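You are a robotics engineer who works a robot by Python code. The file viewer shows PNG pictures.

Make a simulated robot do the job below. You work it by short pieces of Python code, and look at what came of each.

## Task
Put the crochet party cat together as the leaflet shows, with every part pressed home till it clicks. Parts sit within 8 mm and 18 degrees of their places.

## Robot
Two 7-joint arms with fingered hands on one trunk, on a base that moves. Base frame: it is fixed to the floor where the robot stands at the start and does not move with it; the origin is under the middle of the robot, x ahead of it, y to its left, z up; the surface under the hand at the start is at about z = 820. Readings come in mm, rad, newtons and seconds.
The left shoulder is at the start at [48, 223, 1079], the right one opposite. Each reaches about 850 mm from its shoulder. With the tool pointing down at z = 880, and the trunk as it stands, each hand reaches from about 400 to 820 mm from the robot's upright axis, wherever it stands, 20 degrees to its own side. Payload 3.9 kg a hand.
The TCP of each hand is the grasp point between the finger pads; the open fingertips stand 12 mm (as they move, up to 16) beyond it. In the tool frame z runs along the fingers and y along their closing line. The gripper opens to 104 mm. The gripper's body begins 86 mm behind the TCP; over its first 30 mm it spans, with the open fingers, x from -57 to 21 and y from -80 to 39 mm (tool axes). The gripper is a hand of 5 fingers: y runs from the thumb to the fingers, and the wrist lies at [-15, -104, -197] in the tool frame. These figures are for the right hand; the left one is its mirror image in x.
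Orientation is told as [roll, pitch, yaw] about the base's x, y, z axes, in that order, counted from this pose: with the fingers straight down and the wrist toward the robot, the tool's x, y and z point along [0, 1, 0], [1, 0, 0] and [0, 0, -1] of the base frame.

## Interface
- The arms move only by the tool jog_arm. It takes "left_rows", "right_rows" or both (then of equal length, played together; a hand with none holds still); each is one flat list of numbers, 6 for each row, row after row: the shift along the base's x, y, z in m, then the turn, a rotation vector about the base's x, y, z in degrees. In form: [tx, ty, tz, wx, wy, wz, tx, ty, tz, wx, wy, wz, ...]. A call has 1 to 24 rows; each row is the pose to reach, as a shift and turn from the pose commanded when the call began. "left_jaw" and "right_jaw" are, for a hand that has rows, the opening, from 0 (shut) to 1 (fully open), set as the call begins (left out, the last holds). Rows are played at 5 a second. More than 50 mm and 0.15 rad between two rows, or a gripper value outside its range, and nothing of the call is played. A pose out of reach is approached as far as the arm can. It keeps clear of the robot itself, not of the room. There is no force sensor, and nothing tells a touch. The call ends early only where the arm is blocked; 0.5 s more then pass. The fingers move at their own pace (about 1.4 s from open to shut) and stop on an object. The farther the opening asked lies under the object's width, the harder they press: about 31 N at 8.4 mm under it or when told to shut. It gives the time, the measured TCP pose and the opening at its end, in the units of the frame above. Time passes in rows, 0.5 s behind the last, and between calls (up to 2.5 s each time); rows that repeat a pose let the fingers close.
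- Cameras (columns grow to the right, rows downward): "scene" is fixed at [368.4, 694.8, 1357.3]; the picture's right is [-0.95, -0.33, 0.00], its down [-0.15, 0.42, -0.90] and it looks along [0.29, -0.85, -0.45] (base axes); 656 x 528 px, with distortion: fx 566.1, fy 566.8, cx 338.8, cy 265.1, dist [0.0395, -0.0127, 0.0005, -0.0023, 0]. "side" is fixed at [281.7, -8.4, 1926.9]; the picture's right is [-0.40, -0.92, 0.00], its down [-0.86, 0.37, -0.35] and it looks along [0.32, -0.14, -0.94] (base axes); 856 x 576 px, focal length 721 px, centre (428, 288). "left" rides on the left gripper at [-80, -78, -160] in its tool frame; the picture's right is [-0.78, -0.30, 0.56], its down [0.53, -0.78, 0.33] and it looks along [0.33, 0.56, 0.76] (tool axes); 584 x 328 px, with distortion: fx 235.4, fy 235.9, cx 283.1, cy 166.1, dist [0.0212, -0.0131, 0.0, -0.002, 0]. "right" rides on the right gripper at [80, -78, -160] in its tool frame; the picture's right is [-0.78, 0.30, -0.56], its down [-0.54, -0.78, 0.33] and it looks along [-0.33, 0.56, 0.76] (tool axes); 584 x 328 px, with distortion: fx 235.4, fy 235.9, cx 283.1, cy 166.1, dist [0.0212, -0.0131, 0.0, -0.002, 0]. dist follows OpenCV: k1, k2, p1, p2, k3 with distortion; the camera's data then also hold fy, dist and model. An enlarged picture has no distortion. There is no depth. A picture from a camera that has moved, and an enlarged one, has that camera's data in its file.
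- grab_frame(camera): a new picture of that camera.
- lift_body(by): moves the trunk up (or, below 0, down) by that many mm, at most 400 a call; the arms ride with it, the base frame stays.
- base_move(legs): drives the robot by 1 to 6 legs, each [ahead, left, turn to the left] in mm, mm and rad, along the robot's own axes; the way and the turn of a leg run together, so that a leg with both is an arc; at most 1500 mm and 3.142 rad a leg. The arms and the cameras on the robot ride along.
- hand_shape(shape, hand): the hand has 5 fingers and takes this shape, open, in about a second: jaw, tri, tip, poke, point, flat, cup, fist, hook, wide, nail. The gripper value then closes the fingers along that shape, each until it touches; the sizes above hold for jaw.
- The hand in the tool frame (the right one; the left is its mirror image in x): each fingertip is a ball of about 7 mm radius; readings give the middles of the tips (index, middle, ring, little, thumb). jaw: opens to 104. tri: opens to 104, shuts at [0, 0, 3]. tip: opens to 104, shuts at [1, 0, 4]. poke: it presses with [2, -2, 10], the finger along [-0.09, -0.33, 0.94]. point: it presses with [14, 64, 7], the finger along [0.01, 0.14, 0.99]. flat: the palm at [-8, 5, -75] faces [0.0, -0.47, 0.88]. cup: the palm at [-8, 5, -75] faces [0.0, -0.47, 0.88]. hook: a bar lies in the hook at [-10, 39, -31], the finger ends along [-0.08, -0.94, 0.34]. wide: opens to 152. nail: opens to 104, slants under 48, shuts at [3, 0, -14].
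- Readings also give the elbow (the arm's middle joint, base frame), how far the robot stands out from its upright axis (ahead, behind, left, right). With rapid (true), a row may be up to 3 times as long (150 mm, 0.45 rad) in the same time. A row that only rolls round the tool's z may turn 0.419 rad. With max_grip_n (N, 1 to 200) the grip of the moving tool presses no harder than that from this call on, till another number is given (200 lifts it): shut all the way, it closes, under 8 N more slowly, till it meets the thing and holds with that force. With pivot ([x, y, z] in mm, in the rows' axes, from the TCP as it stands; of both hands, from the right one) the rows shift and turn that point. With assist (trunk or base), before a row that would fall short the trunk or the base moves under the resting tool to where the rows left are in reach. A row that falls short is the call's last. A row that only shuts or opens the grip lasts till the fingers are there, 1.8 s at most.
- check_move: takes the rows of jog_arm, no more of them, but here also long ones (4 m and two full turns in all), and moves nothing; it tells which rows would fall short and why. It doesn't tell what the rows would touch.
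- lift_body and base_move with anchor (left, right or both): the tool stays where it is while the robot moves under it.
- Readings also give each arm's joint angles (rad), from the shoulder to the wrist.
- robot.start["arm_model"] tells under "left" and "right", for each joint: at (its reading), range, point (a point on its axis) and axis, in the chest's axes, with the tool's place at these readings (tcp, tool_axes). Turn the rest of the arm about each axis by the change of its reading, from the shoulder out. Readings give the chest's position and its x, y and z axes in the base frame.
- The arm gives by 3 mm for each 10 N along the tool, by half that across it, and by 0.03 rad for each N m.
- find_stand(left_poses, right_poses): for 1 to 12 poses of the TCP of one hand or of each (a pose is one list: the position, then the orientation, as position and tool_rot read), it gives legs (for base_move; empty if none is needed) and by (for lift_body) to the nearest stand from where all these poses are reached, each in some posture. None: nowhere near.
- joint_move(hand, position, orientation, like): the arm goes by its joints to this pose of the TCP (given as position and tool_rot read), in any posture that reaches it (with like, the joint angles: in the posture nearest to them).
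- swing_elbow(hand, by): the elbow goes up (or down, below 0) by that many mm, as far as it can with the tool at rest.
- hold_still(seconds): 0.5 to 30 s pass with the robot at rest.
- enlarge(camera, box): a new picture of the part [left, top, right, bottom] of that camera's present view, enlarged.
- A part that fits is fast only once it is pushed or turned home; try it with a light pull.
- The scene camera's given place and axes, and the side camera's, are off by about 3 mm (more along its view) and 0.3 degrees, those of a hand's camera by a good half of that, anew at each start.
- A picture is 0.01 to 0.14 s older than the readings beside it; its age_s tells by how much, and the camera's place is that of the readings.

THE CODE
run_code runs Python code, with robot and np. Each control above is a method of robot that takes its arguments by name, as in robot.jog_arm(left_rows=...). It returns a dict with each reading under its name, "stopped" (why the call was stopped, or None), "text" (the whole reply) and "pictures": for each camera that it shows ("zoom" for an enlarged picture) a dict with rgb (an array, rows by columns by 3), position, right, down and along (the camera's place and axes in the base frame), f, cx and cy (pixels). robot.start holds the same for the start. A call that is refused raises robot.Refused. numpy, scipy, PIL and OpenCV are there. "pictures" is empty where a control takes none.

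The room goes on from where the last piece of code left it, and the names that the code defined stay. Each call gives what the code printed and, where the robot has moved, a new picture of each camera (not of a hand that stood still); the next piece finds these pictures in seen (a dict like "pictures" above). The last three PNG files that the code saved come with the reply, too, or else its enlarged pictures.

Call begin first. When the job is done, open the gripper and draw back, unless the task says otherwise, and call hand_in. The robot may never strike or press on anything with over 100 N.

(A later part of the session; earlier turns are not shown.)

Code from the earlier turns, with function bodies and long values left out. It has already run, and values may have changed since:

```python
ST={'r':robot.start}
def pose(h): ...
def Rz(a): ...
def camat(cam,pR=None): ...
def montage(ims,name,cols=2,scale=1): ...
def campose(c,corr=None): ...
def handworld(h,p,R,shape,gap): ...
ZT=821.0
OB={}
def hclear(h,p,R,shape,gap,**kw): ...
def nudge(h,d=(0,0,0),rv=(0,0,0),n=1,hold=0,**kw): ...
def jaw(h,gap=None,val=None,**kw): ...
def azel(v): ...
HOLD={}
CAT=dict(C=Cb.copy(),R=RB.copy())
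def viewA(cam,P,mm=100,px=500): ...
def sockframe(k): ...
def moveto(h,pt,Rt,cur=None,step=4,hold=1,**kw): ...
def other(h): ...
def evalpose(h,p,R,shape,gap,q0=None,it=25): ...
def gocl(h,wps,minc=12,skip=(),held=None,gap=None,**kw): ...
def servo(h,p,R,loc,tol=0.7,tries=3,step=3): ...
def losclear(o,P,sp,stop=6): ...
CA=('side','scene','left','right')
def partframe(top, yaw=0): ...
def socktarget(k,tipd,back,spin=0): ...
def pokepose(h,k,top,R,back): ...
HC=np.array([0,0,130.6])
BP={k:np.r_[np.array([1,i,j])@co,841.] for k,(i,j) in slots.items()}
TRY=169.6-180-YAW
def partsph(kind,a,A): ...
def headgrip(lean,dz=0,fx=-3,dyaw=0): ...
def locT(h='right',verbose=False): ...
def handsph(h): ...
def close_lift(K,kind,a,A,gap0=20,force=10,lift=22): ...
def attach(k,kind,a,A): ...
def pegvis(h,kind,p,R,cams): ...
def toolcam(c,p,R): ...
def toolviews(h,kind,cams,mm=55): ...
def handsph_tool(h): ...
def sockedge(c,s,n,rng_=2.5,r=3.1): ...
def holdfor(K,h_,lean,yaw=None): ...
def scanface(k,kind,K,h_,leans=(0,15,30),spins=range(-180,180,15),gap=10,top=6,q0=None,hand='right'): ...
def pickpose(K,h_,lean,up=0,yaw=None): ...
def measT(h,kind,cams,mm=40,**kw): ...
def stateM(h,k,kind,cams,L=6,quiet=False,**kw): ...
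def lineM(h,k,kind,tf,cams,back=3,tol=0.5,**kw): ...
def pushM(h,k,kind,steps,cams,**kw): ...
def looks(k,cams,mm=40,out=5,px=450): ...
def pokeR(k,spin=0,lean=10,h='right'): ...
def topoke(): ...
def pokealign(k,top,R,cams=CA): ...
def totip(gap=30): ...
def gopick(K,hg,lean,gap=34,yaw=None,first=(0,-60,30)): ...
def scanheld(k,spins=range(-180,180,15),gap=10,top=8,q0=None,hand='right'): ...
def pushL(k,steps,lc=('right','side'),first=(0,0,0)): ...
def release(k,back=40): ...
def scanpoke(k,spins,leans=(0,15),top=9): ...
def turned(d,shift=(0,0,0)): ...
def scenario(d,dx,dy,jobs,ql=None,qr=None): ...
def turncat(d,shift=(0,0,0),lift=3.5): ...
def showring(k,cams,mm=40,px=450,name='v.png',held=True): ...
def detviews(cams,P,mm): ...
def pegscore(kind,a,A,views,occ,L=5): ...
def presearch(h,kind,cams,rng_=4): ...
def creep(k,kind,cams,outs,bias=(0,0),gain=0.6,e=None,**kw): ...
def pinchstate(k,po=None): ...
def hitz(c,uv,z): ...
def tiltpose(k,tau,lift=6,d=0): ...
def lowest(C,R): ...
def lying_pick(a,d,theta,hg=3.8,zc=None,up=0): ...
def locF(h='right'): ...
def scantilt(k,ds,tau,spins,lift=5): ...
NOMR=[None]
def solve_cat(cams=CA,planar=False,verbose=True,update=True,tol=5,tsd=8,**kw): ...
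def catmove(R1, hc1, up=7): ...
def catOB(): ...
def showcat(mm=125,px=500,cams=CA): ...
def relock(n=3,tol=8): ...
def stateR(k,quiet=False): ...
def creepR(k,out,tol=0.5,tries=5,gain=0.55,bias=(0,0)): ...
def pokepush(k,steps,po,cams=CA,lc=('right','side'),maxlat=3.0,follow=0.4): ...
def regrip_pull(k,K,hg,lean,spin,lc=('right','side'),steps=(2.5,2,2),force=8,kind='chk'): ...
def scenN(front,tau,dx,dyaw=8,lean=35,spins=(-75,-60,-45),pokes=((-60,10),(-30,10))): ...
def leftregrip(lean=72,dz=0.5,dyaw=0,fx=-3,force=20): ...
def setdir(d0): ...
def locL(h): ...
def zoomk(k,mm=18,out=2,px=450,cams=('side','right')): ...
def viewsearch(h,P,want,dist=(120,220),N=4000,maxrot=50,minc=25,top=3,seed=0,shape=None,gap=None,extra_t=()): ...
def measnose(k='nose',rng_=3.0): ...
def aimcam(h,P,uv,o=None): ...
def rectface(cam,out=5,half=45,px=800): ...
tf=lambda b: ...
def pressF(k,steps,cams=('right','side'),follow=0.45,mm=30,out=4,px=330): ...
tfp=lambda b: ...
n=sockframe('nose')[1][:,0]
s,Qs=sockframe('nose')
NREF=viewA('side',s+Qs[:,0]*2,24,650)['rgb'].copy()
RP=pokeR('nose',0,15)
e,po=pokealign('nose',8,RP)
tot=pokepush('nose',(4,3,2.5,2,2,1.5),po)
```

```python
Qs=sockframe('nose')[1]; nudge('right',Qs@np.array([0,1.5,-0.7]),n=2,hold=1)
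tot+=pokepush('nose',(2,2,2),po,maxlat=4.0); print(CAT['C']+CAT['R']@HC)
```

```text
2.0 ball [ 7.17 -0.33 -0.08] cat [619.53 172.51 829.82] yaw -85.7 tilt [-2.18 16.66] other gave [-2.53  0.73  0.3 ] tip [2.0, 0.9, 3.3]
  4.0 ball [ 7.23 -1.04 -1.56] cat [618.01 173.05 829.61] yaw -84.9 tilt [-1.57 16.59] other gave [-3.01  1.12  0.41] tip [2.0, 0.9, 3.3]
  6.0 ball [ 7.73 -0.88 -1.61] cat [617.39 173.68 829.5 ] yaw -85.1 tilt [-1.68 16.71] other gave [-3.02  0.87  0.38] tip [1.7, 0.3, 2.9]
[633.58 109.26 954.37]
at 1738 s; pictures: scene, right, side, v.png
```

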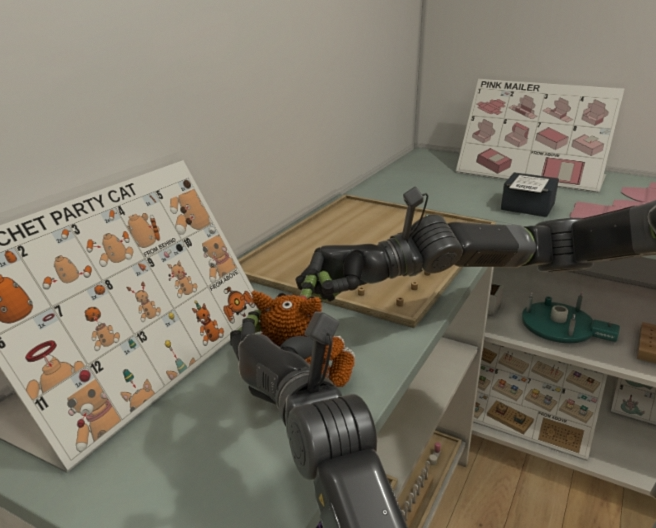

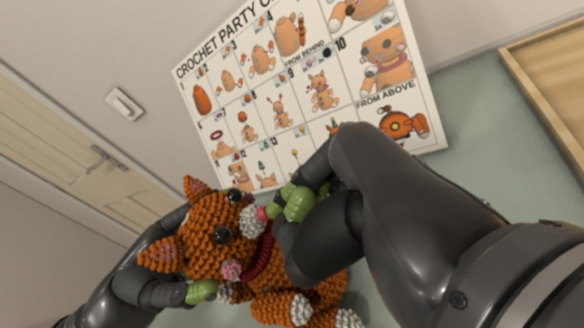

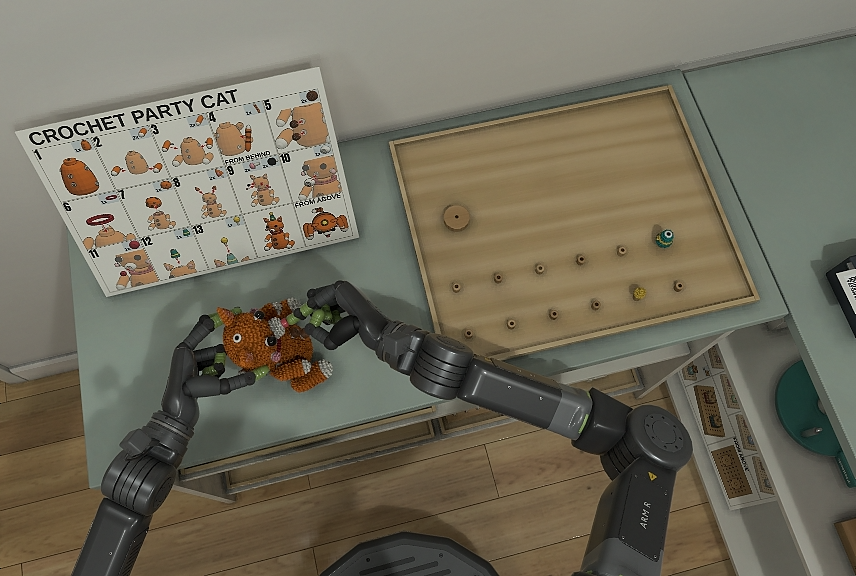

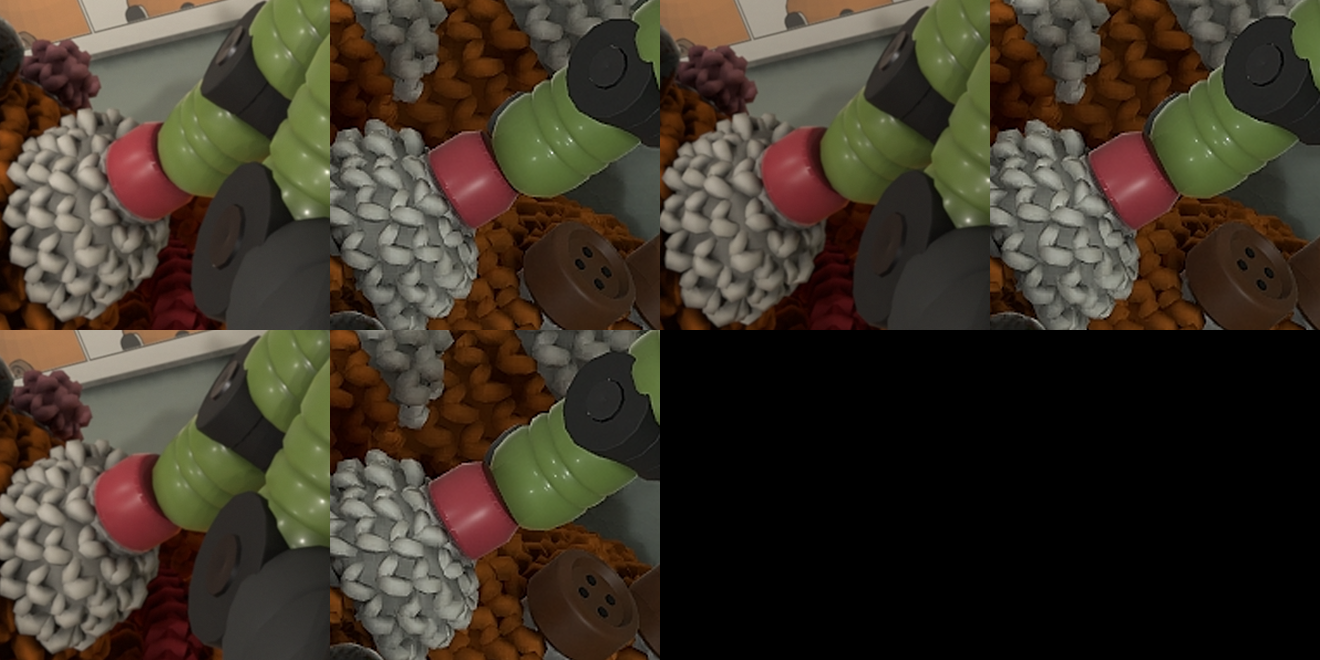

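```python
tot+=pokepush('nose',(1.5,1.5),po,maxlat=4.0); print(CAT['C']+CAT['R']@HC)
n=sockframe('nose')[1][:,0]
nudge('right',n*18,n=8); nudge('right',n*45,n=3,hold=2)
hc=np.array([633.0,104.8,954.8]); CAT['C']=hc-CAT['R']@HC; relock(2)
s,Qs=sockframe('nose'); montage([NREF,viewA('side',s+Qs[:,0]*2,24,650)['rgb']],'v.png',2)
```

```text
1.5 ball [ 6.05  0.87 -0.6 ] cat [618.6  175.01 829.37] yaw -85.1 tilt [-1.85 16.69] other gave [-3.8   1.76  0.47] tip [2.1, 1.5, 2.9]
  3.0 ball [ 7.48 -0.28 -1.39] cat [619.12 176.06 829.21] yaw -85.1 tilt [-2.3  16.49] other gave [-3.96  1.27  0.54] tip [2.1, 1.5, 2.9]
[634.23 110.84 954.17]
obj 0 [634.7   69.24 829.08] yaw -84.8 tilt [-0.75 15.45] moved [-3.55  2.04 -0.76] {'side': ['hat', 'eyeYc', 'eyeNc'], 'scene': ['hat'], 'left': ['hat'], 'right': ['eyeYc', 'eyeNc']}
rms 0.18
obj 0 [635.59  69.15 829.12] yaw -85.0 tilt [-1.06 15.48] moved [ 0.89 -0.09  0.04] {'side': ['hat', 'eyeYc', 'eyeNc'], 'scene': ['hat'], 'left': ['hat'], 'right': ['eyeYc', 'eyeNc']}
rms 0.09
at 1743 s; pictures: scene, right, left, side, v.png
```

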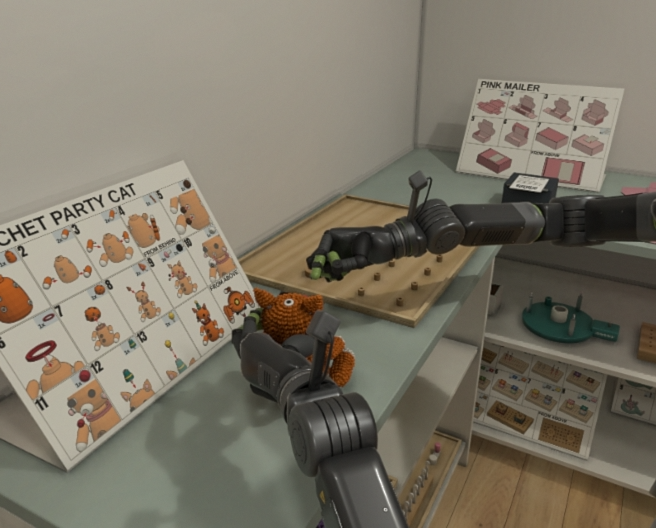

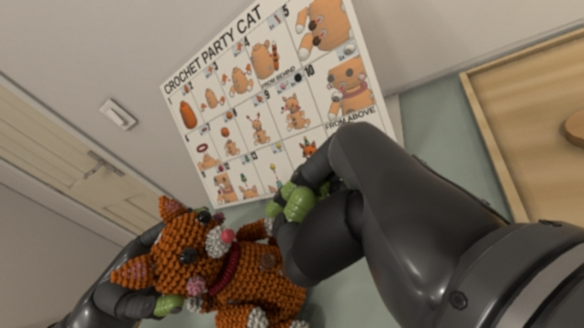

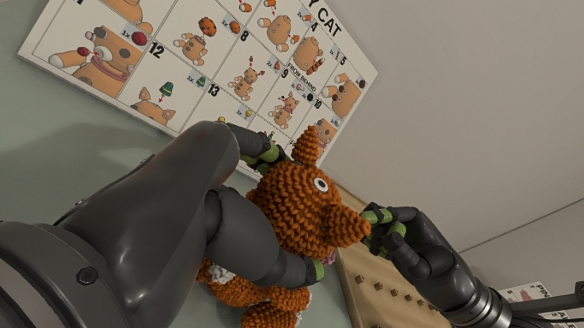

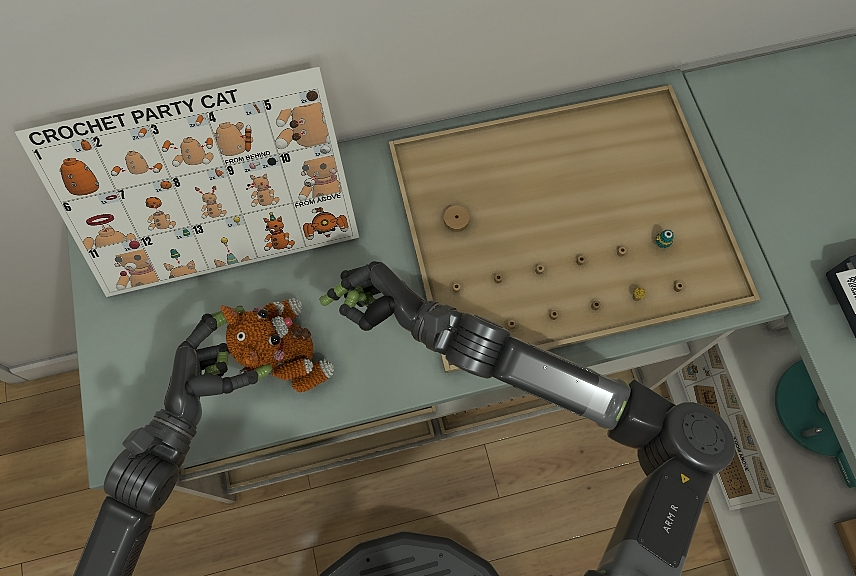

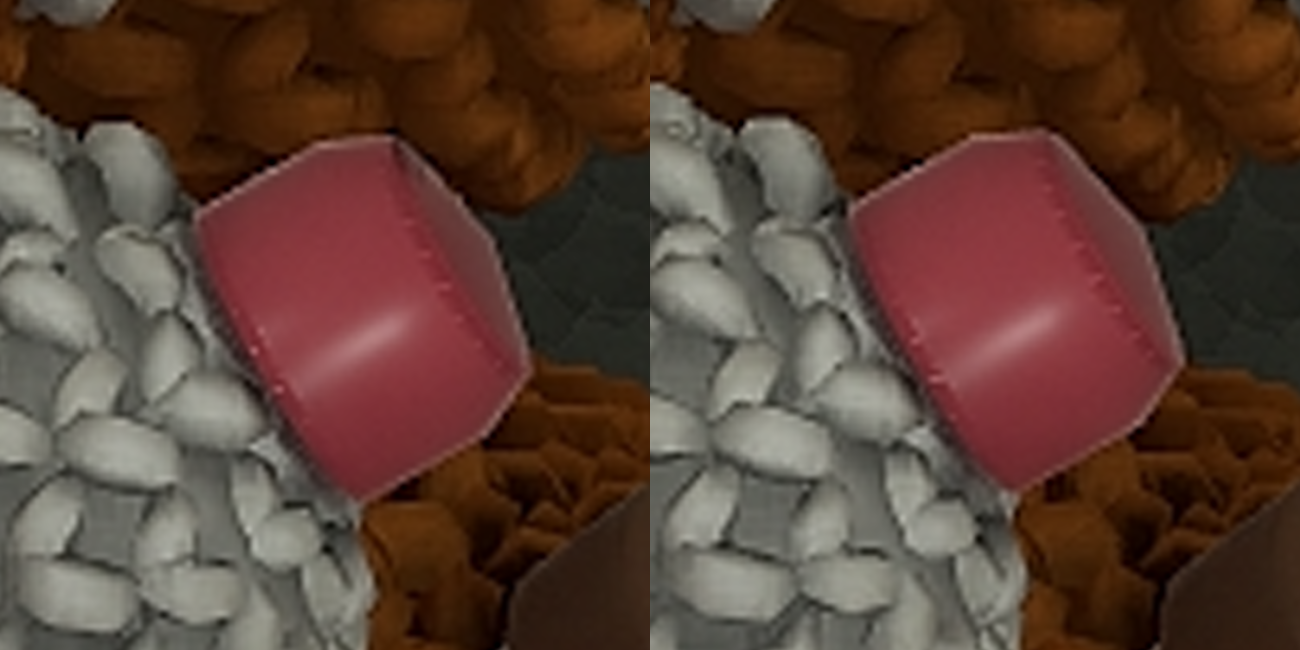

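```python
p0,Ra=pose('right'); gocl('right',[(p0+[0,-60,40],Ra)],minc=10,gap=0); totip(40)
relock(2)
fr=azel(CAT['R'][:,0])[0]
catmove(Rz(fr),np.array([634,103,ZT+HC[2]+0.3]),up=7); relock(3); showcat(); print(CAT['C'],ST['r']['left_finger_gap'])
```

```text
clear [(60.7, 'body', 'ttip', 0), (115.3, 'rim', 'palm', 0), (116.3, 'table', 'curl', 0)]
right at [ 640.4  -71.8 1004.2] err [1.9 0.5 1.6] [0.07 0.04 0.  ] gap 0.0 q [ 1.34  1.01 -1.29  1.87  1.26 -0.24  1.49]
open clear [(111.7, 'body', 'ttip')]
right gap 40.6 [[-0.4, 25.6, 4.0], [-9.2, -4.5, -46.6], [-24.5, -7.1, -56.1], [-35.7, -7.5, -62.1], [-0.1, -27.9, 3.1]]
obj 0 [635.12  67.26 829.67] yaw -85.3 tilt [-0.86 16.01] moved [-0.47 -1.89  0.55] {'side': ['hat', 'eyeYc', 'eyeNc'], 'scene': ['hat'], 'left': ['hat'], 'right': ['eyeYc', 'eyeNc']}
rms 0.04
obj 0 [636.24  67.89 829.48] yaw -85.5 tilt [-1.25 15.79] moved [ 1.12  0.63 -0.19] {'side': ['hat', 'eyeYc', 'eyeNc'], 'scene': ['hat'], 'left': ['hat'], 'right': ['eyeYc', 'eyeNc']}
rms 0.05
[(89.9, 'table', 'curl', 0), (156.8, 'other', 'ttip', 4), (168.3, 'leaflet', 'mtip', 0)] every row is in reach
left at [630.4 109.8 958.3] err [ 3.28 -1.52  0.16] [ 0.17  0.06 -0.06] gap 81.1 q [ 0.66  0.69 -0.52  2.11  0.72 -0.87  1.56]
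obj 0 [629.62 106.95 822.38] yaw -84.4 tilt [ 2.48 -1.8 ] moved [-4.38  3.95  1.08] {'side': ['hat', 'eyeYc', 'eyeNc'], 'scene': ['hat'], 'left': ['hat'], 'right': ['hat', 'eyeNc']}
rms 0.1
obj 0 [633.39 107.69 822.29] yaw -84.9 tilt [ 1.19 -2.08] moved [ 3.77  0.74 -0.09] {'side': ['hat', 'eyeYc', 'eyeNc'], 'scene': ['hat'], 'left': ['hat'], 'right': ['hat', 'eyeYc', 'eyeNc']}
rms 0.04
obj 0 [633.57 107.46 822.28] yaw -84.8 tilt [ 1.13 -2.  ] moved [ 0.18 -0.24 -0.01] {'side': ['hat', 'eyeYc', 'eyeNc'], 'scene': ['hat'], 'left': ['hat'], 'right': ['hat', 'eyeYc', 'eyeNc']}
rms 0.05
[633.57 107.46 822.28] 81.1
at 1753 s; pictures: scene, right, left, side, v.png
```

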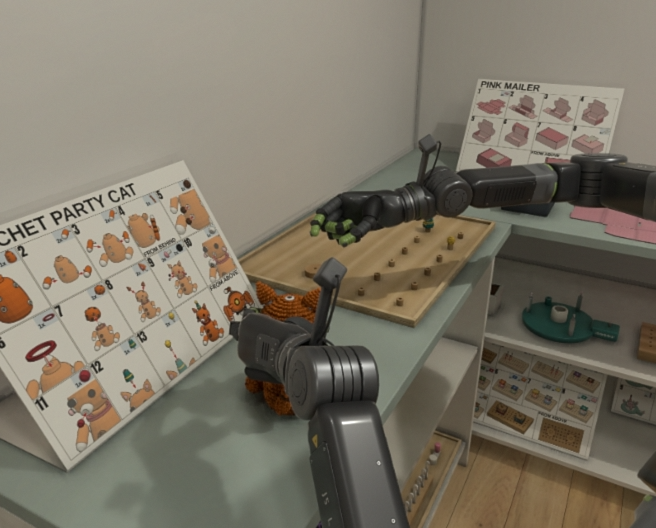

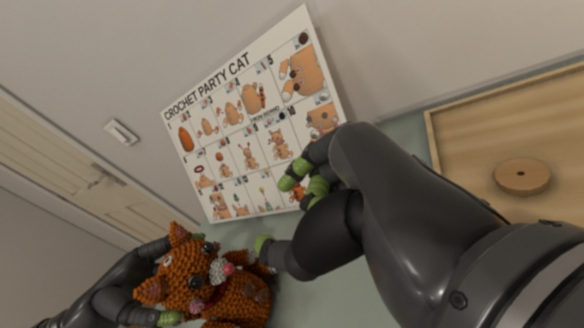

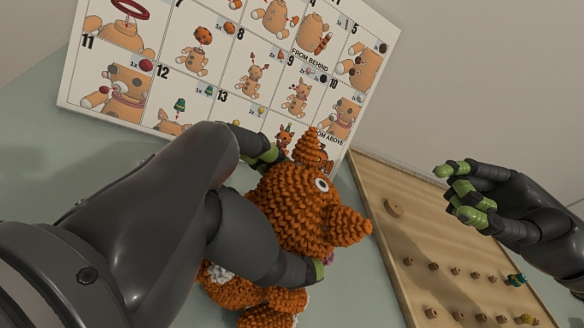

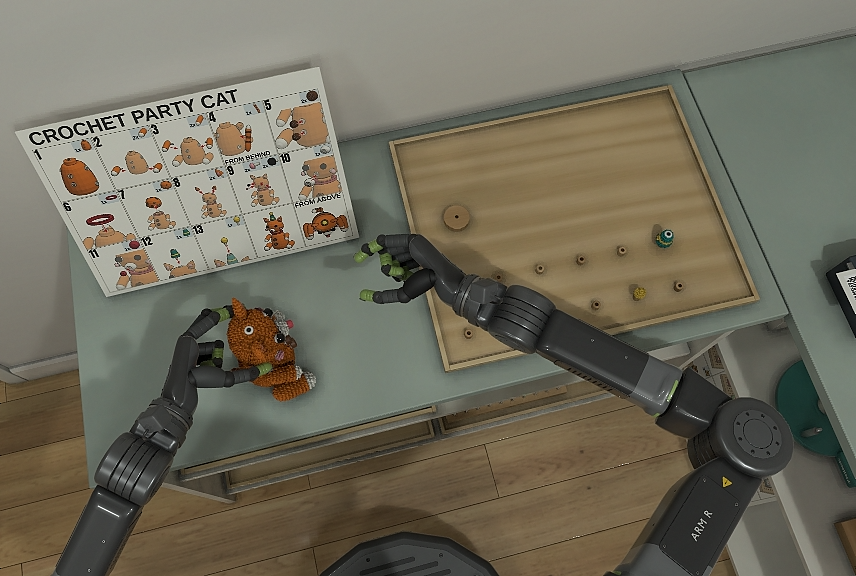

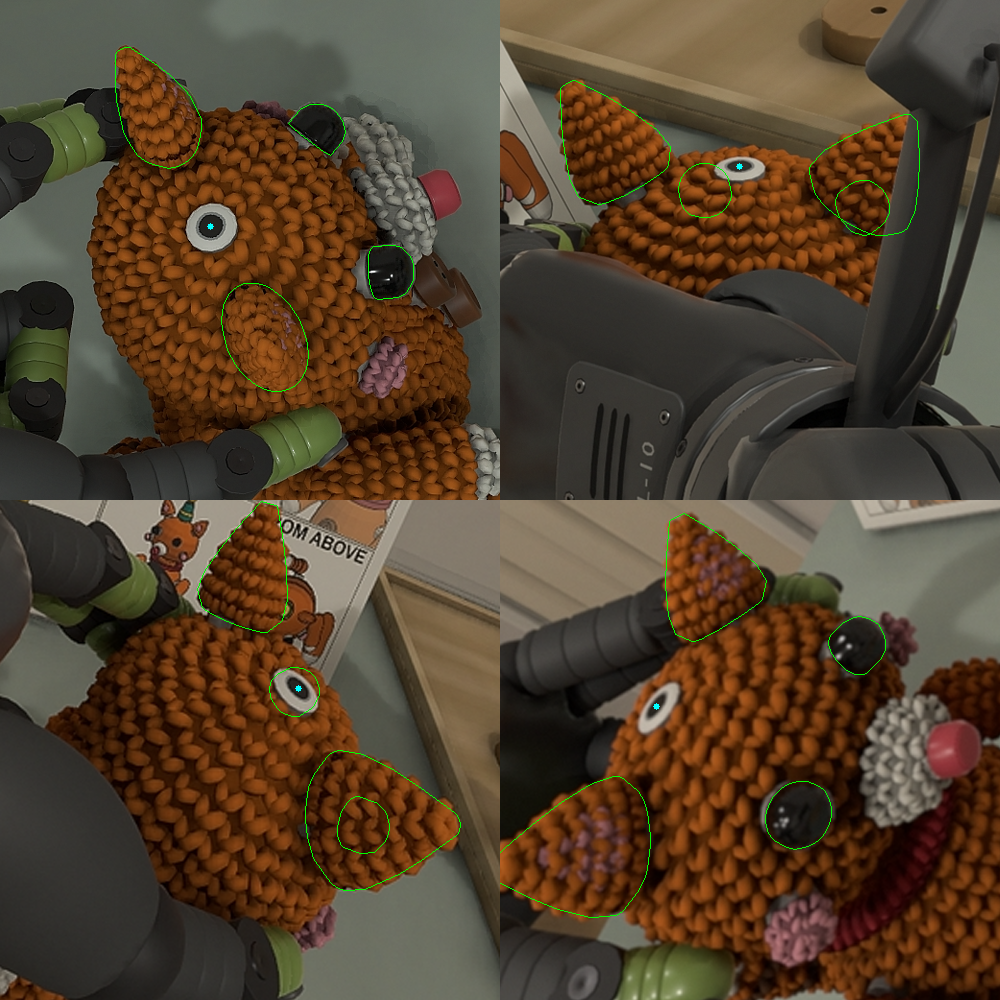

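```python
NOMR[0]=None
jaw('left',gap=80,max_grip_n=10); jaw('left',gap=90); nudge('left',(0,0,0),n=3)
hc=CAT['C']+CAT['R']@HC; solve_cat(CA,tol=8); solve_cat(CA); catOB()
for ln in (60,72,80):
    ph,Rh=headgrip(ln,dz=0.5); print(ln,hclear('left',ph,Rh,'tri',90),evalpose('left',ph,Rh,'tri',90,q0=ST['r']['left_joint angles'])[:3])
```

```text
left gap 79.8 [[-7.4, 45.8, 4.7], [8.8, 45.0, 3.9], [25.3, -4.8, -65.4], [37.4, -4.8, -71.4], [1.5, -46.6, 3.1]]
left gap 90.0 [[-9.0, 51.3, 4.5], [8.5, 51.5, 3.8], [25.4, -7.5, -60.5], [36.9, -7.1, -66.1], [-0.5, -53.1, 3.5]]
obj 0 [635.8  104.78 819.2 ] yaw -79.9 tilt [-0.07 -0.  ] moved [-0.34  1.87 -2.98] {'side': ['eyeYc'], 'scene': ['hat'], 'left': ['hat'], 'right': ['hat', 'eyeYc']}
rms 0.08
obj 0 [632.03 101.94 820.82] yaw -78.0 tilt [0.88 1.83] moved [-3.61 -2.83  1.62] {'side': ['hat', 'eyeYc'], 'scene': ['hat'], 'left': ['hat'], 'right': ['eyeYc', 'eyeNc']}
rms 0.23
60 [(3.8, 'body', 'ttip'), (106.5, 'table', 'curl'), (165.7, 'leaflet', 'mtip'), (267.8, 'rim', 'ttip')] (array([ 0.69,  0.62, -0.52,  2.16,  0.55, -1.11,  1.64]), np.float64(0.001426790263610773), np.float64(0.34991158871143924))
72 [(3.9, 'body', 'ttip'), (94.4, 'table', 'curl'), (164.9, 'leaflet', 'mtip'), (267.8, 'rim', 'ttip')] (array([ 0.51,  0.57, -0.42,  2.15,  0.53, -0.87,  1.63]), np.float64(0.0015187503354326403), np.float64(0.3636661780897792))
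80 [(3.9, 'body', 'ttip'), (86.9, 'table', 'curl'), (164.4, 'leaflet', 'mtip'), (267.8, 'rim', 'ttip')] (array([ 0.42,  0.53, -0.37,  2.12,  0.53, -0.7 ,  1.63]), np.float64(0.0012751972454626858), np.float64(0.39106330532909483))
at 1755 s; pictures: scene, left, side, 7306_zoom.png, 7307_zoom.png, 7308_zoom.png
```

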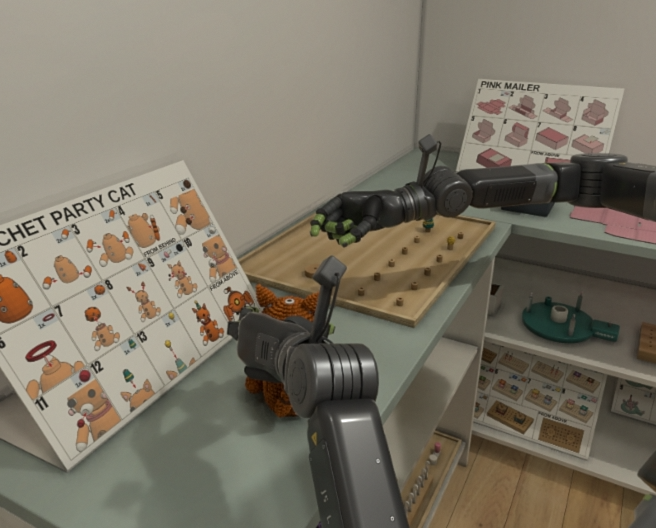

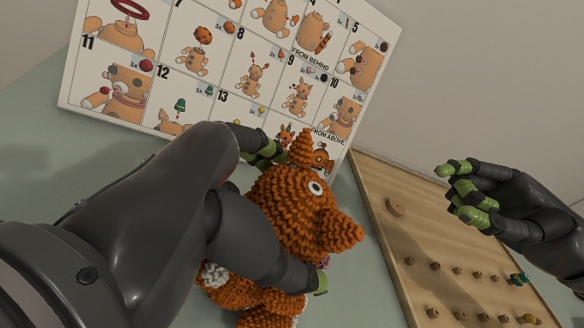

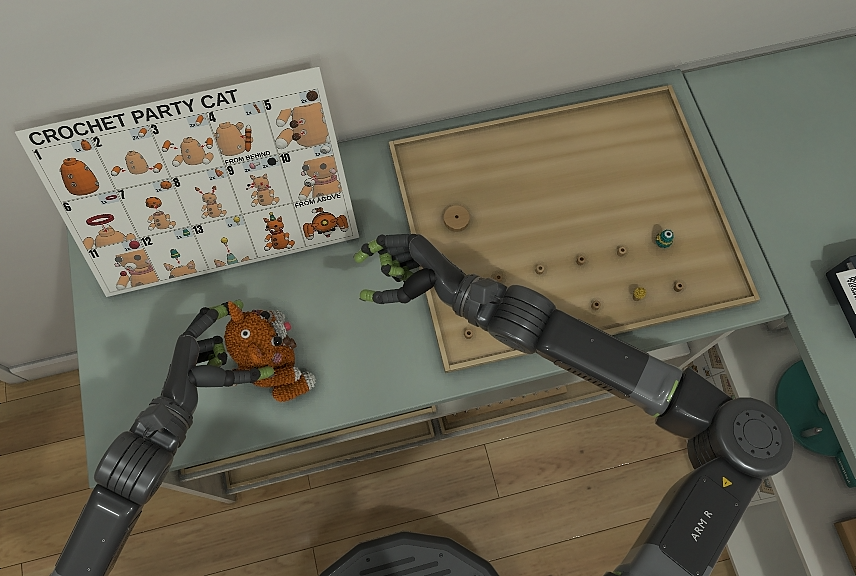

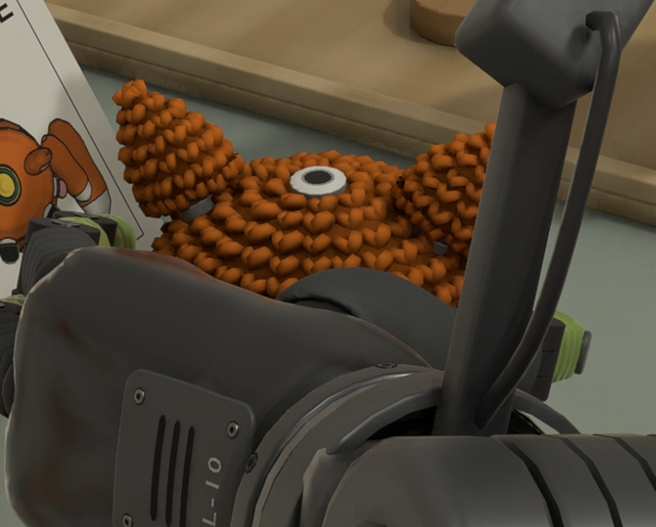

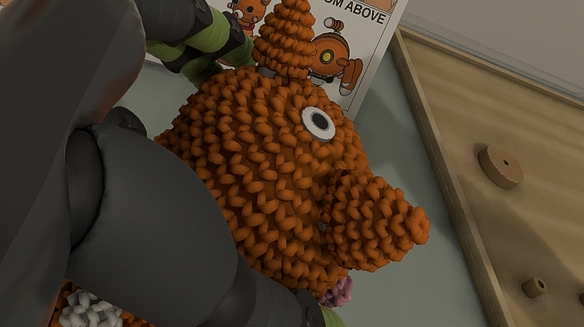

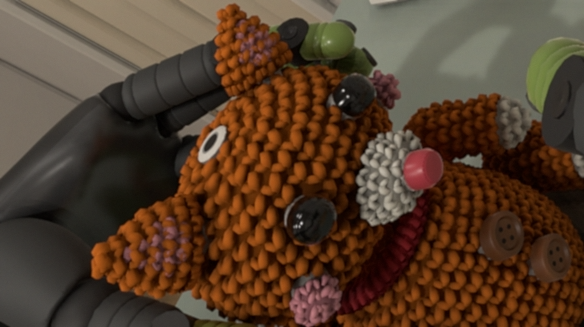

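```python
CAT.update(C=np.array([633.0,107.0,ZT]),R=Rz(-84.8))
for i in range(3): solve_cat(CA,planar=True,tol=6)
solve_cat(CA); catOB(); showcat()
```

```text
obj 0 [634.46 107.62 821.01] yaw -85.6 tilt [-0.  0.] moved [1.46 0.62 0.01] {'side': ['hat', 'eyeYc', 'eyeNc'], 'scene': ['hat'], 'left': ['hat'], 'right': ['hat', 'eyeYc', 'eyeNc']}
rms 0.15
obj 0 [634.51 107.58 821.02] yaw -85.5 tilt [-0.  0.] moved [ 0.05 -0.04  0.01] {'side': ['hat', 'eyeYc', 'eyeNc'], 'scene': ['hat'], 'left': ['hat'], 'right': ['hat', 'eyeYc', 'eyeNc']}
rms 0.12
obj 0 [634.48 107.59 821.02] yaw -85.4 tilt [-0.  0.] moved [-0.02 -0.   -0.  ] {'side': ['hat', 'eyeYc', 'eyeNc'], 'scene': ['hat'], 'left': ['hat'], 'right': ['hat', 'eyeYc', 'eyeNc']}
rms 0.09
obj 0 [635.2  107.03 821.07] yaw -85.6 tilt [-0.27  0.22] moved [ 0.72 -0.56  0.05] {'side': ['hat', 'eyeYc', 'eyeNc'], 'scene': ['hat'], 'left': ['hat'], 'right': ['hat', 'eyeYc', 'eyeNc']}
rms 0.06
at 1755 s; pictures: v.png
```

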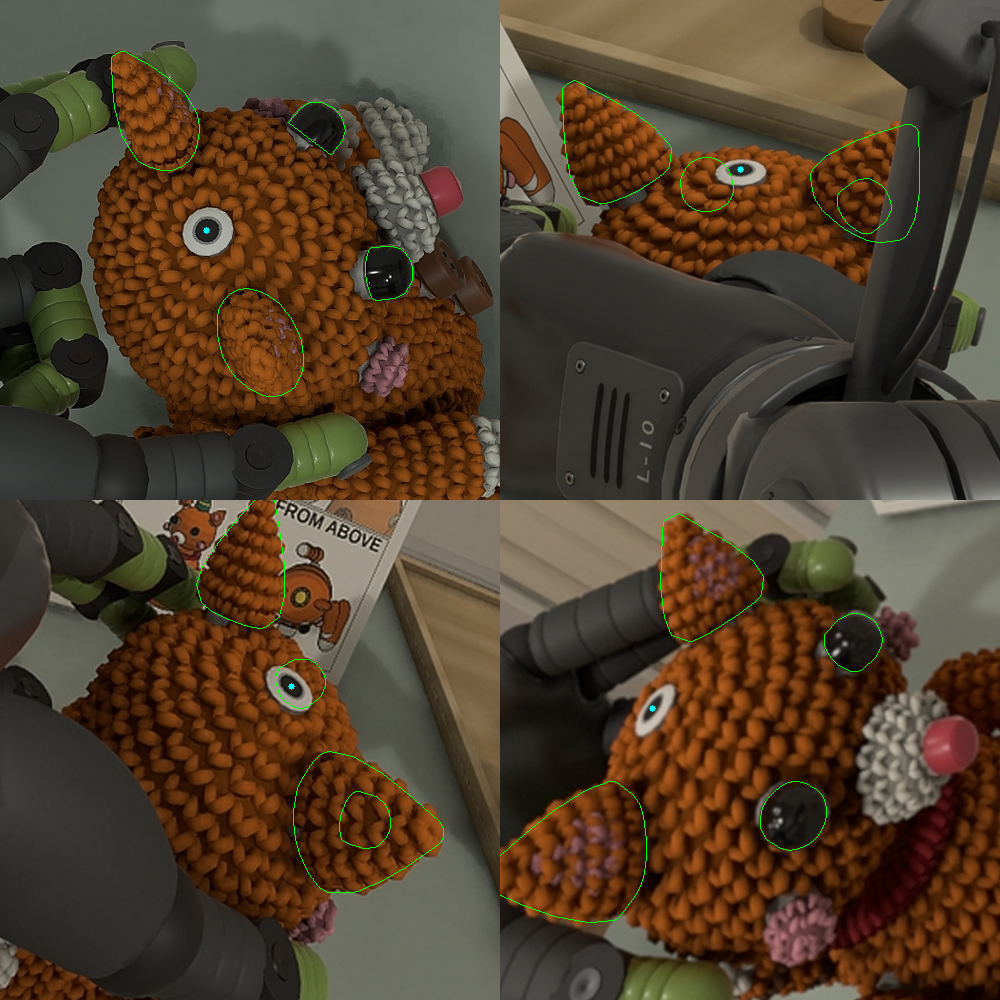

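```python
ph,Rh=headgrip(76,dz=0.5)
moveto('left',ph,Rh,step=3,hold=2)
servo('left',*headgrip(76,dz=0.5),locL,tol=1.2,tries=1)
jaw('left',gap=72,max_grip_n=5); jaw('left',val=0,max_grip_n=15); solve_cat(CA); catOB()
KIND='hat'
for hg,lean in ((10,30),(10,45),(10,15)):
    print('---',hg,lean); HOLD['right']=holdfor('hat',hg,lean); scanheld('hat',range(-180,180,30),gap=22,q0=ST['r']['right_joint angles'])
    pp,Rp=pickpose('hat',hg,lean,0); print('pick',evalpose('right',pp,Rp,'tip',34)[:3])
```

```text
servo left err(tool) [-0.92 -0.35 -0.44]
left gap 80.0 [[-9.1, 45.8, 4.7], [8.6, 46.3, 3.4], [23.9, -7.5, -59.1], [35.2, -7.5, -64.3], [-0.1, -47.0, 3.0]]
left gap 78.7 [[-8.1, 45.5, 3.7], [9.0, 45.6, 3.8], [24.7, -6.6, -64.2], [35.6, -5.6, -68.2], [-0.1, -47.0, 3.0]]
obj 0 [634.73 107.27 821.07] yaw -85.4 tilt [-0.17  0.13] moved [ 0.16 -0.28  0.03] {'side': ['hat', 'eyeYc', 'eyeNc'], 'scene': ['hat'], 'left': ['hat'], 'right': ['hat', 'eyeYc', 'eyeNc']}
rms 0.07
--- 10 30
hat 0 0.26 (-20.0, 'other', 'cam') other(open) -20.0 (52.7, 'other') [ 2.1 -0.1 -1.7  1.3  1.2 -1.6  1. ] [ 0.04 -0.5  -0.86] {'side': -3.6, 'right': -0.6}
hat 30 0.49 (2.1, 'body', 'ttip') other(open) 30.7 (101.6, 'other') [ 2.   0.1 -1.6  1.6  1.1 -1.4  0.7] [ 0.29 -0.41 -0.86] {'side': -3.5, 'right': -0.6}
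hat 60 0.69 (10.5, 'body', 'ttip') other(open) 33.9 (154.3, 'body') [ 1.9  0.3 -1.5  1.7  1.2 -1.   0.1] [ 0.45 -0.22 -0.86] {'side': -17.8, 'right': -0.6}
hat 90 0.74 (11.7, 'body', 'itip') other(open) 41.0 (162.5, 'body') [ 1.7  0.3 -1.3  1.6  1.5 -1.  -0.7] [ 0.5   0.04 -0.86] {'side': -12.1, 'right': -0.6}
hat 120 0.61 (11.3, 'body', 'itip') other(open) 39.1 (174.8, 'body') [ 1.5  0.2 -1.   1.3  1.8 -1.4 -1.5] [ 0.41  0.28 -0.87] {'side': -9.7, 'right': -0.6}
hat 150 0.33 (2.4, 'body', 'itip') other(open) 36.0 (170.8, 'body') [ 1.8  0.  -1.4  0.8  2.3 -1.7 -2.2] [ 0.22  0.45 -0.87] {'side': -6.9, 'right': -0.6}
pick (array([ 1.36,  1.23, -1.33,  1.39,  0.82, -0.96,  0.24]), np.float64(0.0009485410198662005), np.float64(1.0511350685944705))
--- 10 45
hat 0 0.12 (-30.0, 'other', 'cam') other(open) -30.0 (8.9, 'other') [ 2.  -0.3 -1.8  1.2  1.1 -1.7  0.9] [ 0.06 -0.71 -0.71] {'side': -3.6, 'right': -7.1}
hat 30 0.39 (-0.1, 'body', 'ttip') other(open) 30.7 (66.3, 'other') [ 2.  -0.  -1.7  1.6  0.9 -1.5  0.7] [ 0.4  -0.58 -0.7 ] {'side': -3.5, 'right': 1.9}
hat 60 0.67 (8.9, 'body', 'ttip') other(open) 33.9 (137.9, 'other') [ 1.9  0.3 -1.6  1.8  0.8 -1.1  0.3] [ 0.64 -0.3  -0.7 ] {'side': -4.0, 'right': 1.9}
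hat 90 0.72 (11.7, 'body', 'ttip') other(open) 40.4 (154.3, 'body') [ 1.7  0.4 -1.4  1.8  1.3 -0.8 -0.6] [ 0.71  0.06 -0.71] {'side': -10.3, 'right': 1.9}
hat 120 0.72 (9.4, 'body', 'i') other(open) 38.5 (147.6, 'rim') [ 1.4  0.3 -0.9  1.5  1.7 -1.2 -1.6] [ 0.58  0.4  -0.71] {'side': -15.8, 'right': 1.9}
hat 150 0.4 (0.1, 'body', 'i') other(open) 36.0 (175.1, 'body') [ 1.5  0.2 -1.   1.   2.1 -1.6 -2.2] [ 0.31  0.64 -0.71] {'side': -4.6, 'right': 1.9}
pick (array([ 1.35,  1.19, -1.41,  1.48,  0.49, -1.07,  0.38]), np.float64(0.001730410687666354), np.float64(0.9394826168571726))
--- 10 15
hat -30 0.2 (3.2, 'body', 'itip') other(open) 35.7 (67.6, 'other') [ 2.1 -0.2 -1.8  1.2  1.4 -1.7  1.5] [-0.11 -0.24 -0.97] {'side': -4.0, 'right': -3.5}
hat 0 0.42 (-0.9, 'body', 'itip') other(open) 21.3 (96.5, 'other') [ 2.   0.  -1.6  1.4  1.2 -1.5  1.1] [ 0.02 -0.26 -0.97] {'side': -3.6, 'right': -3.5}
hat 30 0.58 (3.3, 'body', 'ttip') other(open) 30.7 (140.6, 'other') [ 1.9  0.2 -1.6  1.6  1.2 -1.2  0.6] [ 0.15 -0.22 -0.97] {'side': -30.1, 'right': -3.5}
hat 60 0.68 (11.8, 'body', 'itip') other(open) 33.9 (162.7, 'body') [ 1.8  0.3 -1.4  1.5  1.5 -1.1 -0.1] [ 0.24 -0.11 -0.96] {'side': -9.5, 'right': -3.5}
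hat 90 0.62 (12.0, 'body', 'itip') other(open) 41.0 (171.8, 'body') [ 1.7  0.2 -1.2  1.3  1.7 -1.3 -0.8] [ 0.26  0.02 -0.97] {'side': -3.6, 'right': -3.5}
hat 120 0.42 (11.8, 'body', 'itip') other(open) 39.1 (173.9, 'body') [ 1.7  0.1 -1.1  1.   1.9 -1.6 -1.5] [ 0.22  0.14 -0.97] {'side': -4.6, 'right': -3.5}
pick (array([ 1.36,  1.24, -1.26,  1.24,  1.19, -0.9 ,  0.03]), np.float64(0.0006335838152901697), np.float64(1.109656349979758))
at 1759 s; pictures: scene, left, side, 7340_zoom.png, 7341_zoom.png, 7342_zoom.png
```

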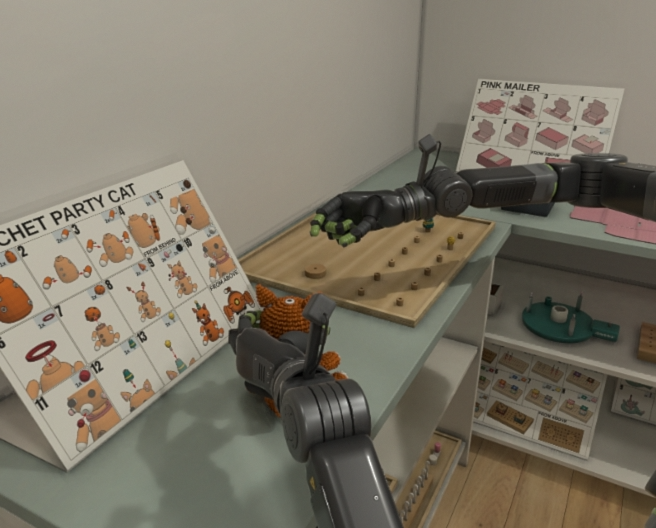

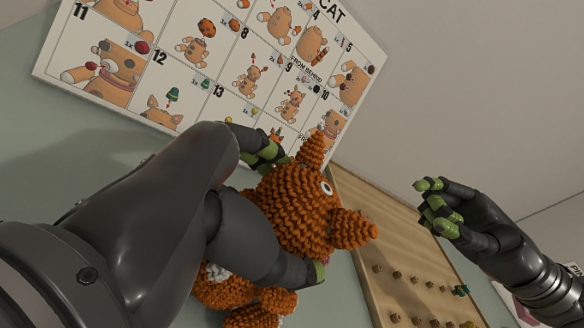

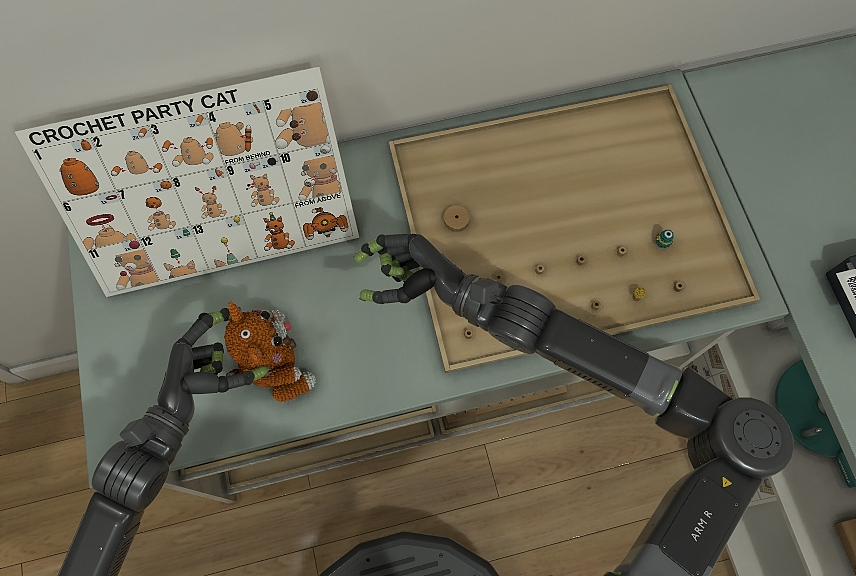

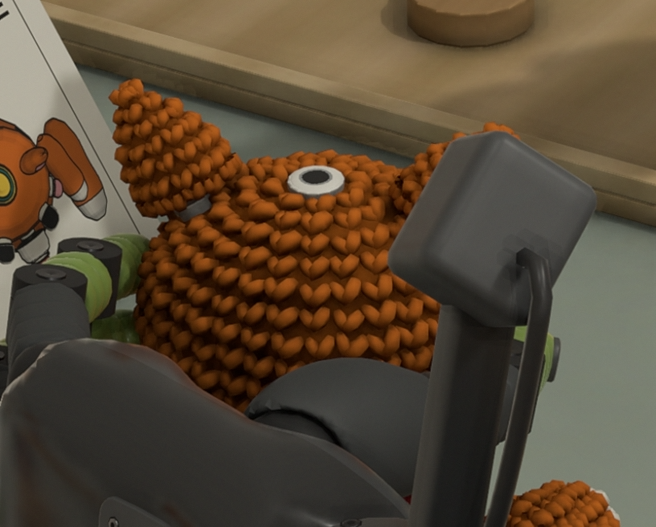

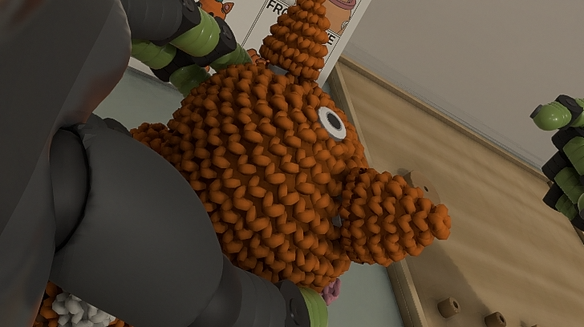

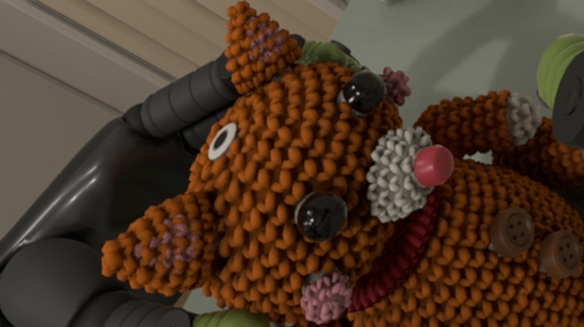

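```python
s,Qs=sockframe('hat')
for c in ('scene','left','side'): print(c,azel(campose(camat(c))[0]-s))
def visscan(kind,k,hg,lean,spins,gap,outs=(3,15)):
    t,Q=holdfor(kind,hg,lean)
    for sp in spins:
        res=[]
        for out in outs:
            a,A=socktarget(k,9.3,out,sp); R=A@Q.T; p=a-R@t; sph_,lab=handworld('right',p,R,'tip',gap); keep=np.array([l!='cam' for l in lab]); tip=a+A[:,1]*8.8
            r={}
            for cam in ('scene','left','right'):
                o=campose(camat(cam,(p,R)) if cam=='right' else camat(cam))[0]; ob=OB['body']; ob=ob[np.linalg.norm(ob[:,:3]-s,axis=1)-ob[:,3]>6]
                occ=np.vstack([sph_[keep] if cam=='right' else sph_,handsph('left') if cam=='left' else other('right'),ob,partsph(kind,a,A)])
                r[cam]=round(float(losclear(o,tip,occ,stop=0)),1)
            res.append(r)
        print(hg,lean,sp,res,azel(campose(camat('right',(p,R)))[0]-s))
s,Qs=sockframe('hat')
for lean in (30,42): visscan('hat','hat',11,lean,(50,60,70,90,105,120),22)
```

```text
scene [114.5  29.9]
left [122.4  25.6]
side [-161.9   68.4]
11 30 50 [{'scene': 1.4, 'left': 2.8, 'right': 0.4}, {'scene': 1.6, 'left': 3.5, 'right': 0.4}] [171.7  38.7]
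11 30 60 [{'scene': 1.1, 'left': 2.4, 'right': 0.4}, {'scene': 1.2, 'left': 3.1, 'right': 0.4}] [-178.3   38.7]
11 30 70 [{'scene': 1.1, 'left': 2.1, 'right': 0.4}, {'scene': 1.2, 'left': 2.9, 'right': 0.4}] [-168.3   38.7]
11 30 90 [{'scene': 1.7, 'left': 2.6, 'right': 0.4}, {'scene': 1.8, 'left': 3.3, 'right': 0.4}] [-148.3   38.8]
11 30 105 [{'scene': 1.1, 'left': 2.4, 'right': 0.4}, {'scene': 1.2, 'left': 3.1, 'right': 0.4}] [-133.4   38.9]
11 30 120 [{'scene': 1.2, 'left': 2.1, 'right': 0.4}, {'scene': 1.4, 'left': 2.9, 'right': 0.4}] [-118.4   38.9]
11 42 50 [{'scene': 1.4, 'left': 2.8, 'right': 2.6}, {'scene': 1.6, 'left': 3.5, 'right': 2.6}] [169.3  28.9]
11 42 60 [{'scene': 1.1, 'left': 2.4, 'right': 2.6}, {'scene': 1.2, 'left': 3.1, 'right': 2.6}] [179.2  28.9]
11 42 70 [{'scene': 1.1, 'left': 2.1, 'right': 2.6}, {'scene': 1.2, 'left': 2.9, 'right': 2.6}] [-170.8   28.9]
11 42 90 [{'scene': 1.7, 'left': 2.6, 'right': 2.6}, {'scene': 1.8, 'left': 3.3, 'right': 2.6}] [-150.8   29. ]
11 42 105 [{'scene': 1.1, 'left': 2.4, 'right': 2.6}, {'scene': 1.2, 'left': 3.1, 'right': 2.6}] [-135.8   29. ]
11 42 120 [{'scene': 1.2, 'left': 2.1, 'right': 2.6}, {'scene': 1.4, 'left': 2.9, 'right': 2.6}] [-120.8   29.1]
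at 1759 s; pictures: none, as the robot has not moved
```

```python
K='hat'; hg=11; lean=36
gopick(K,hg,lean,gap=44)
```

```text
right gap 44.4 [[-0.6, 29.4, 3.9], [-9.2, -4.5, -46.6], [-24.5, -7.1, -56.1], [-35.7, -7.5, -62.1], [0.1, -30.1, 3.2]]
clear [(19.6, 'hat', 'ttip', 30), (47.4, 'tray', 'itip', 30), (53.9, 'table', 'itip', 30)]
right at [ 568.6 -552.4  885.6] err [-1.25 -1.06 -0.44] [0.23 0.07 0.14] gap 44.4 q [ 1.58  1.24 -1.56  1.47  0.75 -1.03  0.31]
servo right err(tool) [-0.63 -0.89 -1.37]
at 1769 s; pictures: scene, right, side, b.png
```

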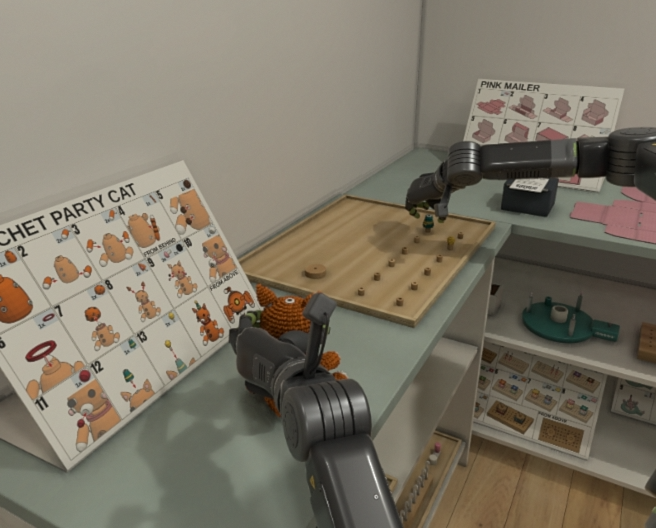

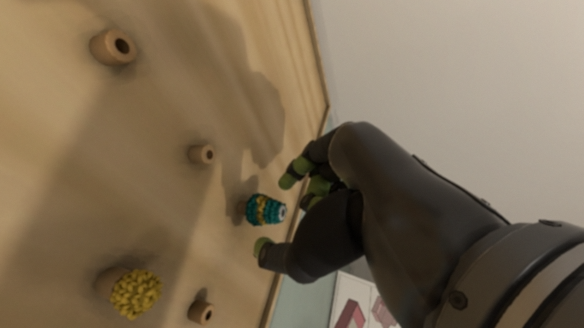

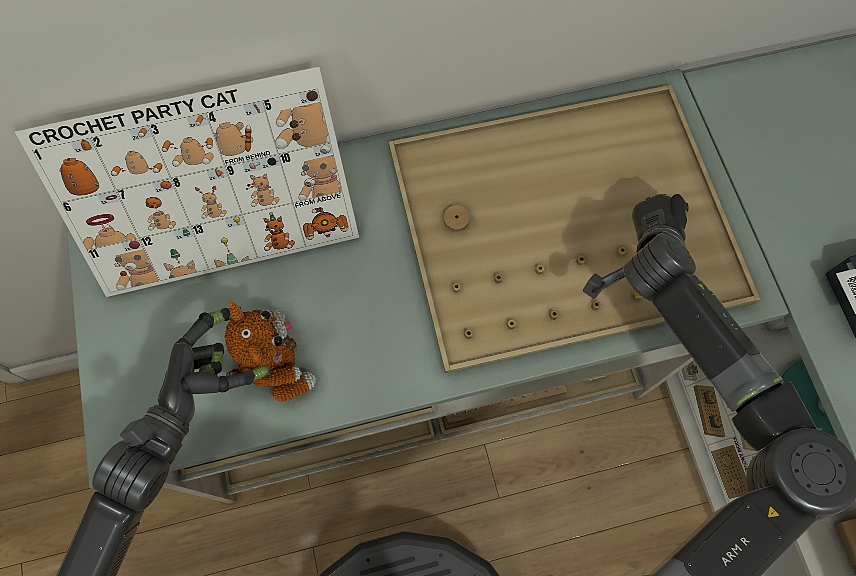

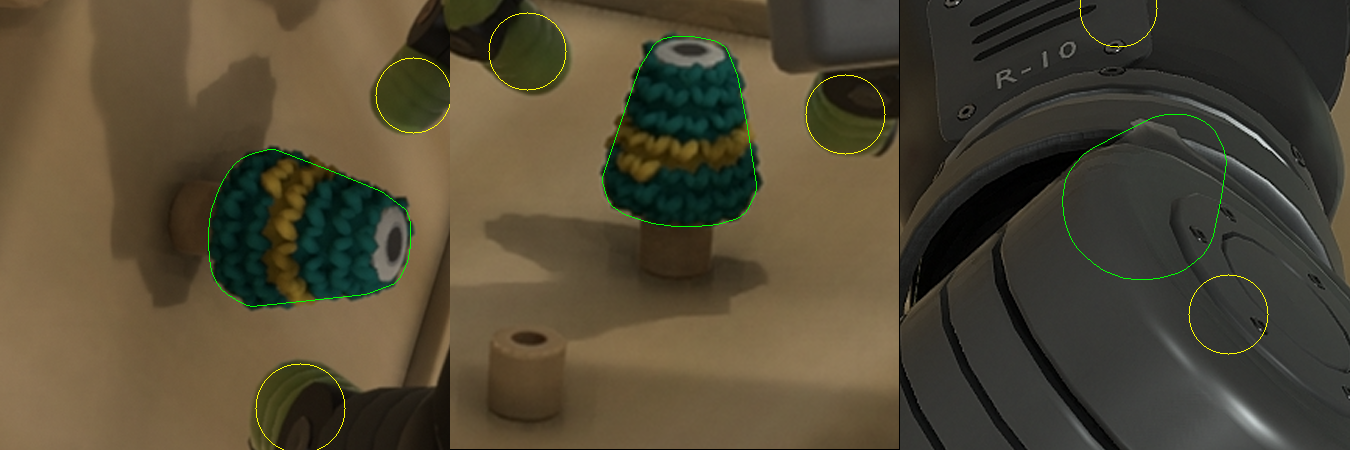

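```python
servo('right',*pickpose(K,hg,lean,0),locT)
close_lift(K,'hat',*partframe(BP[K],TRY),gap0=31,force=12)
```

```text
servo right err(tool) [-0.03 -0.28 -0.22]
right gap 29.1 [[0.2, 20.6, 3.4], [-9.6, -4.0, -48.4], [-24.5, -7.1, -56.1], [-37.6, -9.0, -62.0], [-0.1, -22.0, 3.1]]
right gap 20.5 [[0.3, 18.9, 4.8], [-9.2, -3.7, -52.0], [-25.1, -7.1, -59.2], [-35.6, -7.9, -64.7], [-0.4, -17.8, 2.5]]
right gap 20.4 [[0.3, 16.5, 4.5], [-8.3, -2.8, -57.2], [-24.9, -5.6, -64.4], [-37.1, -5.3, -69.1], [0.2, -17.6, 2.9]]
[ 6.21 -0.24 12.83] [0.58 0.   0.81]
18.8
at 1777 s; pictures: scene, right, side, b.png
```

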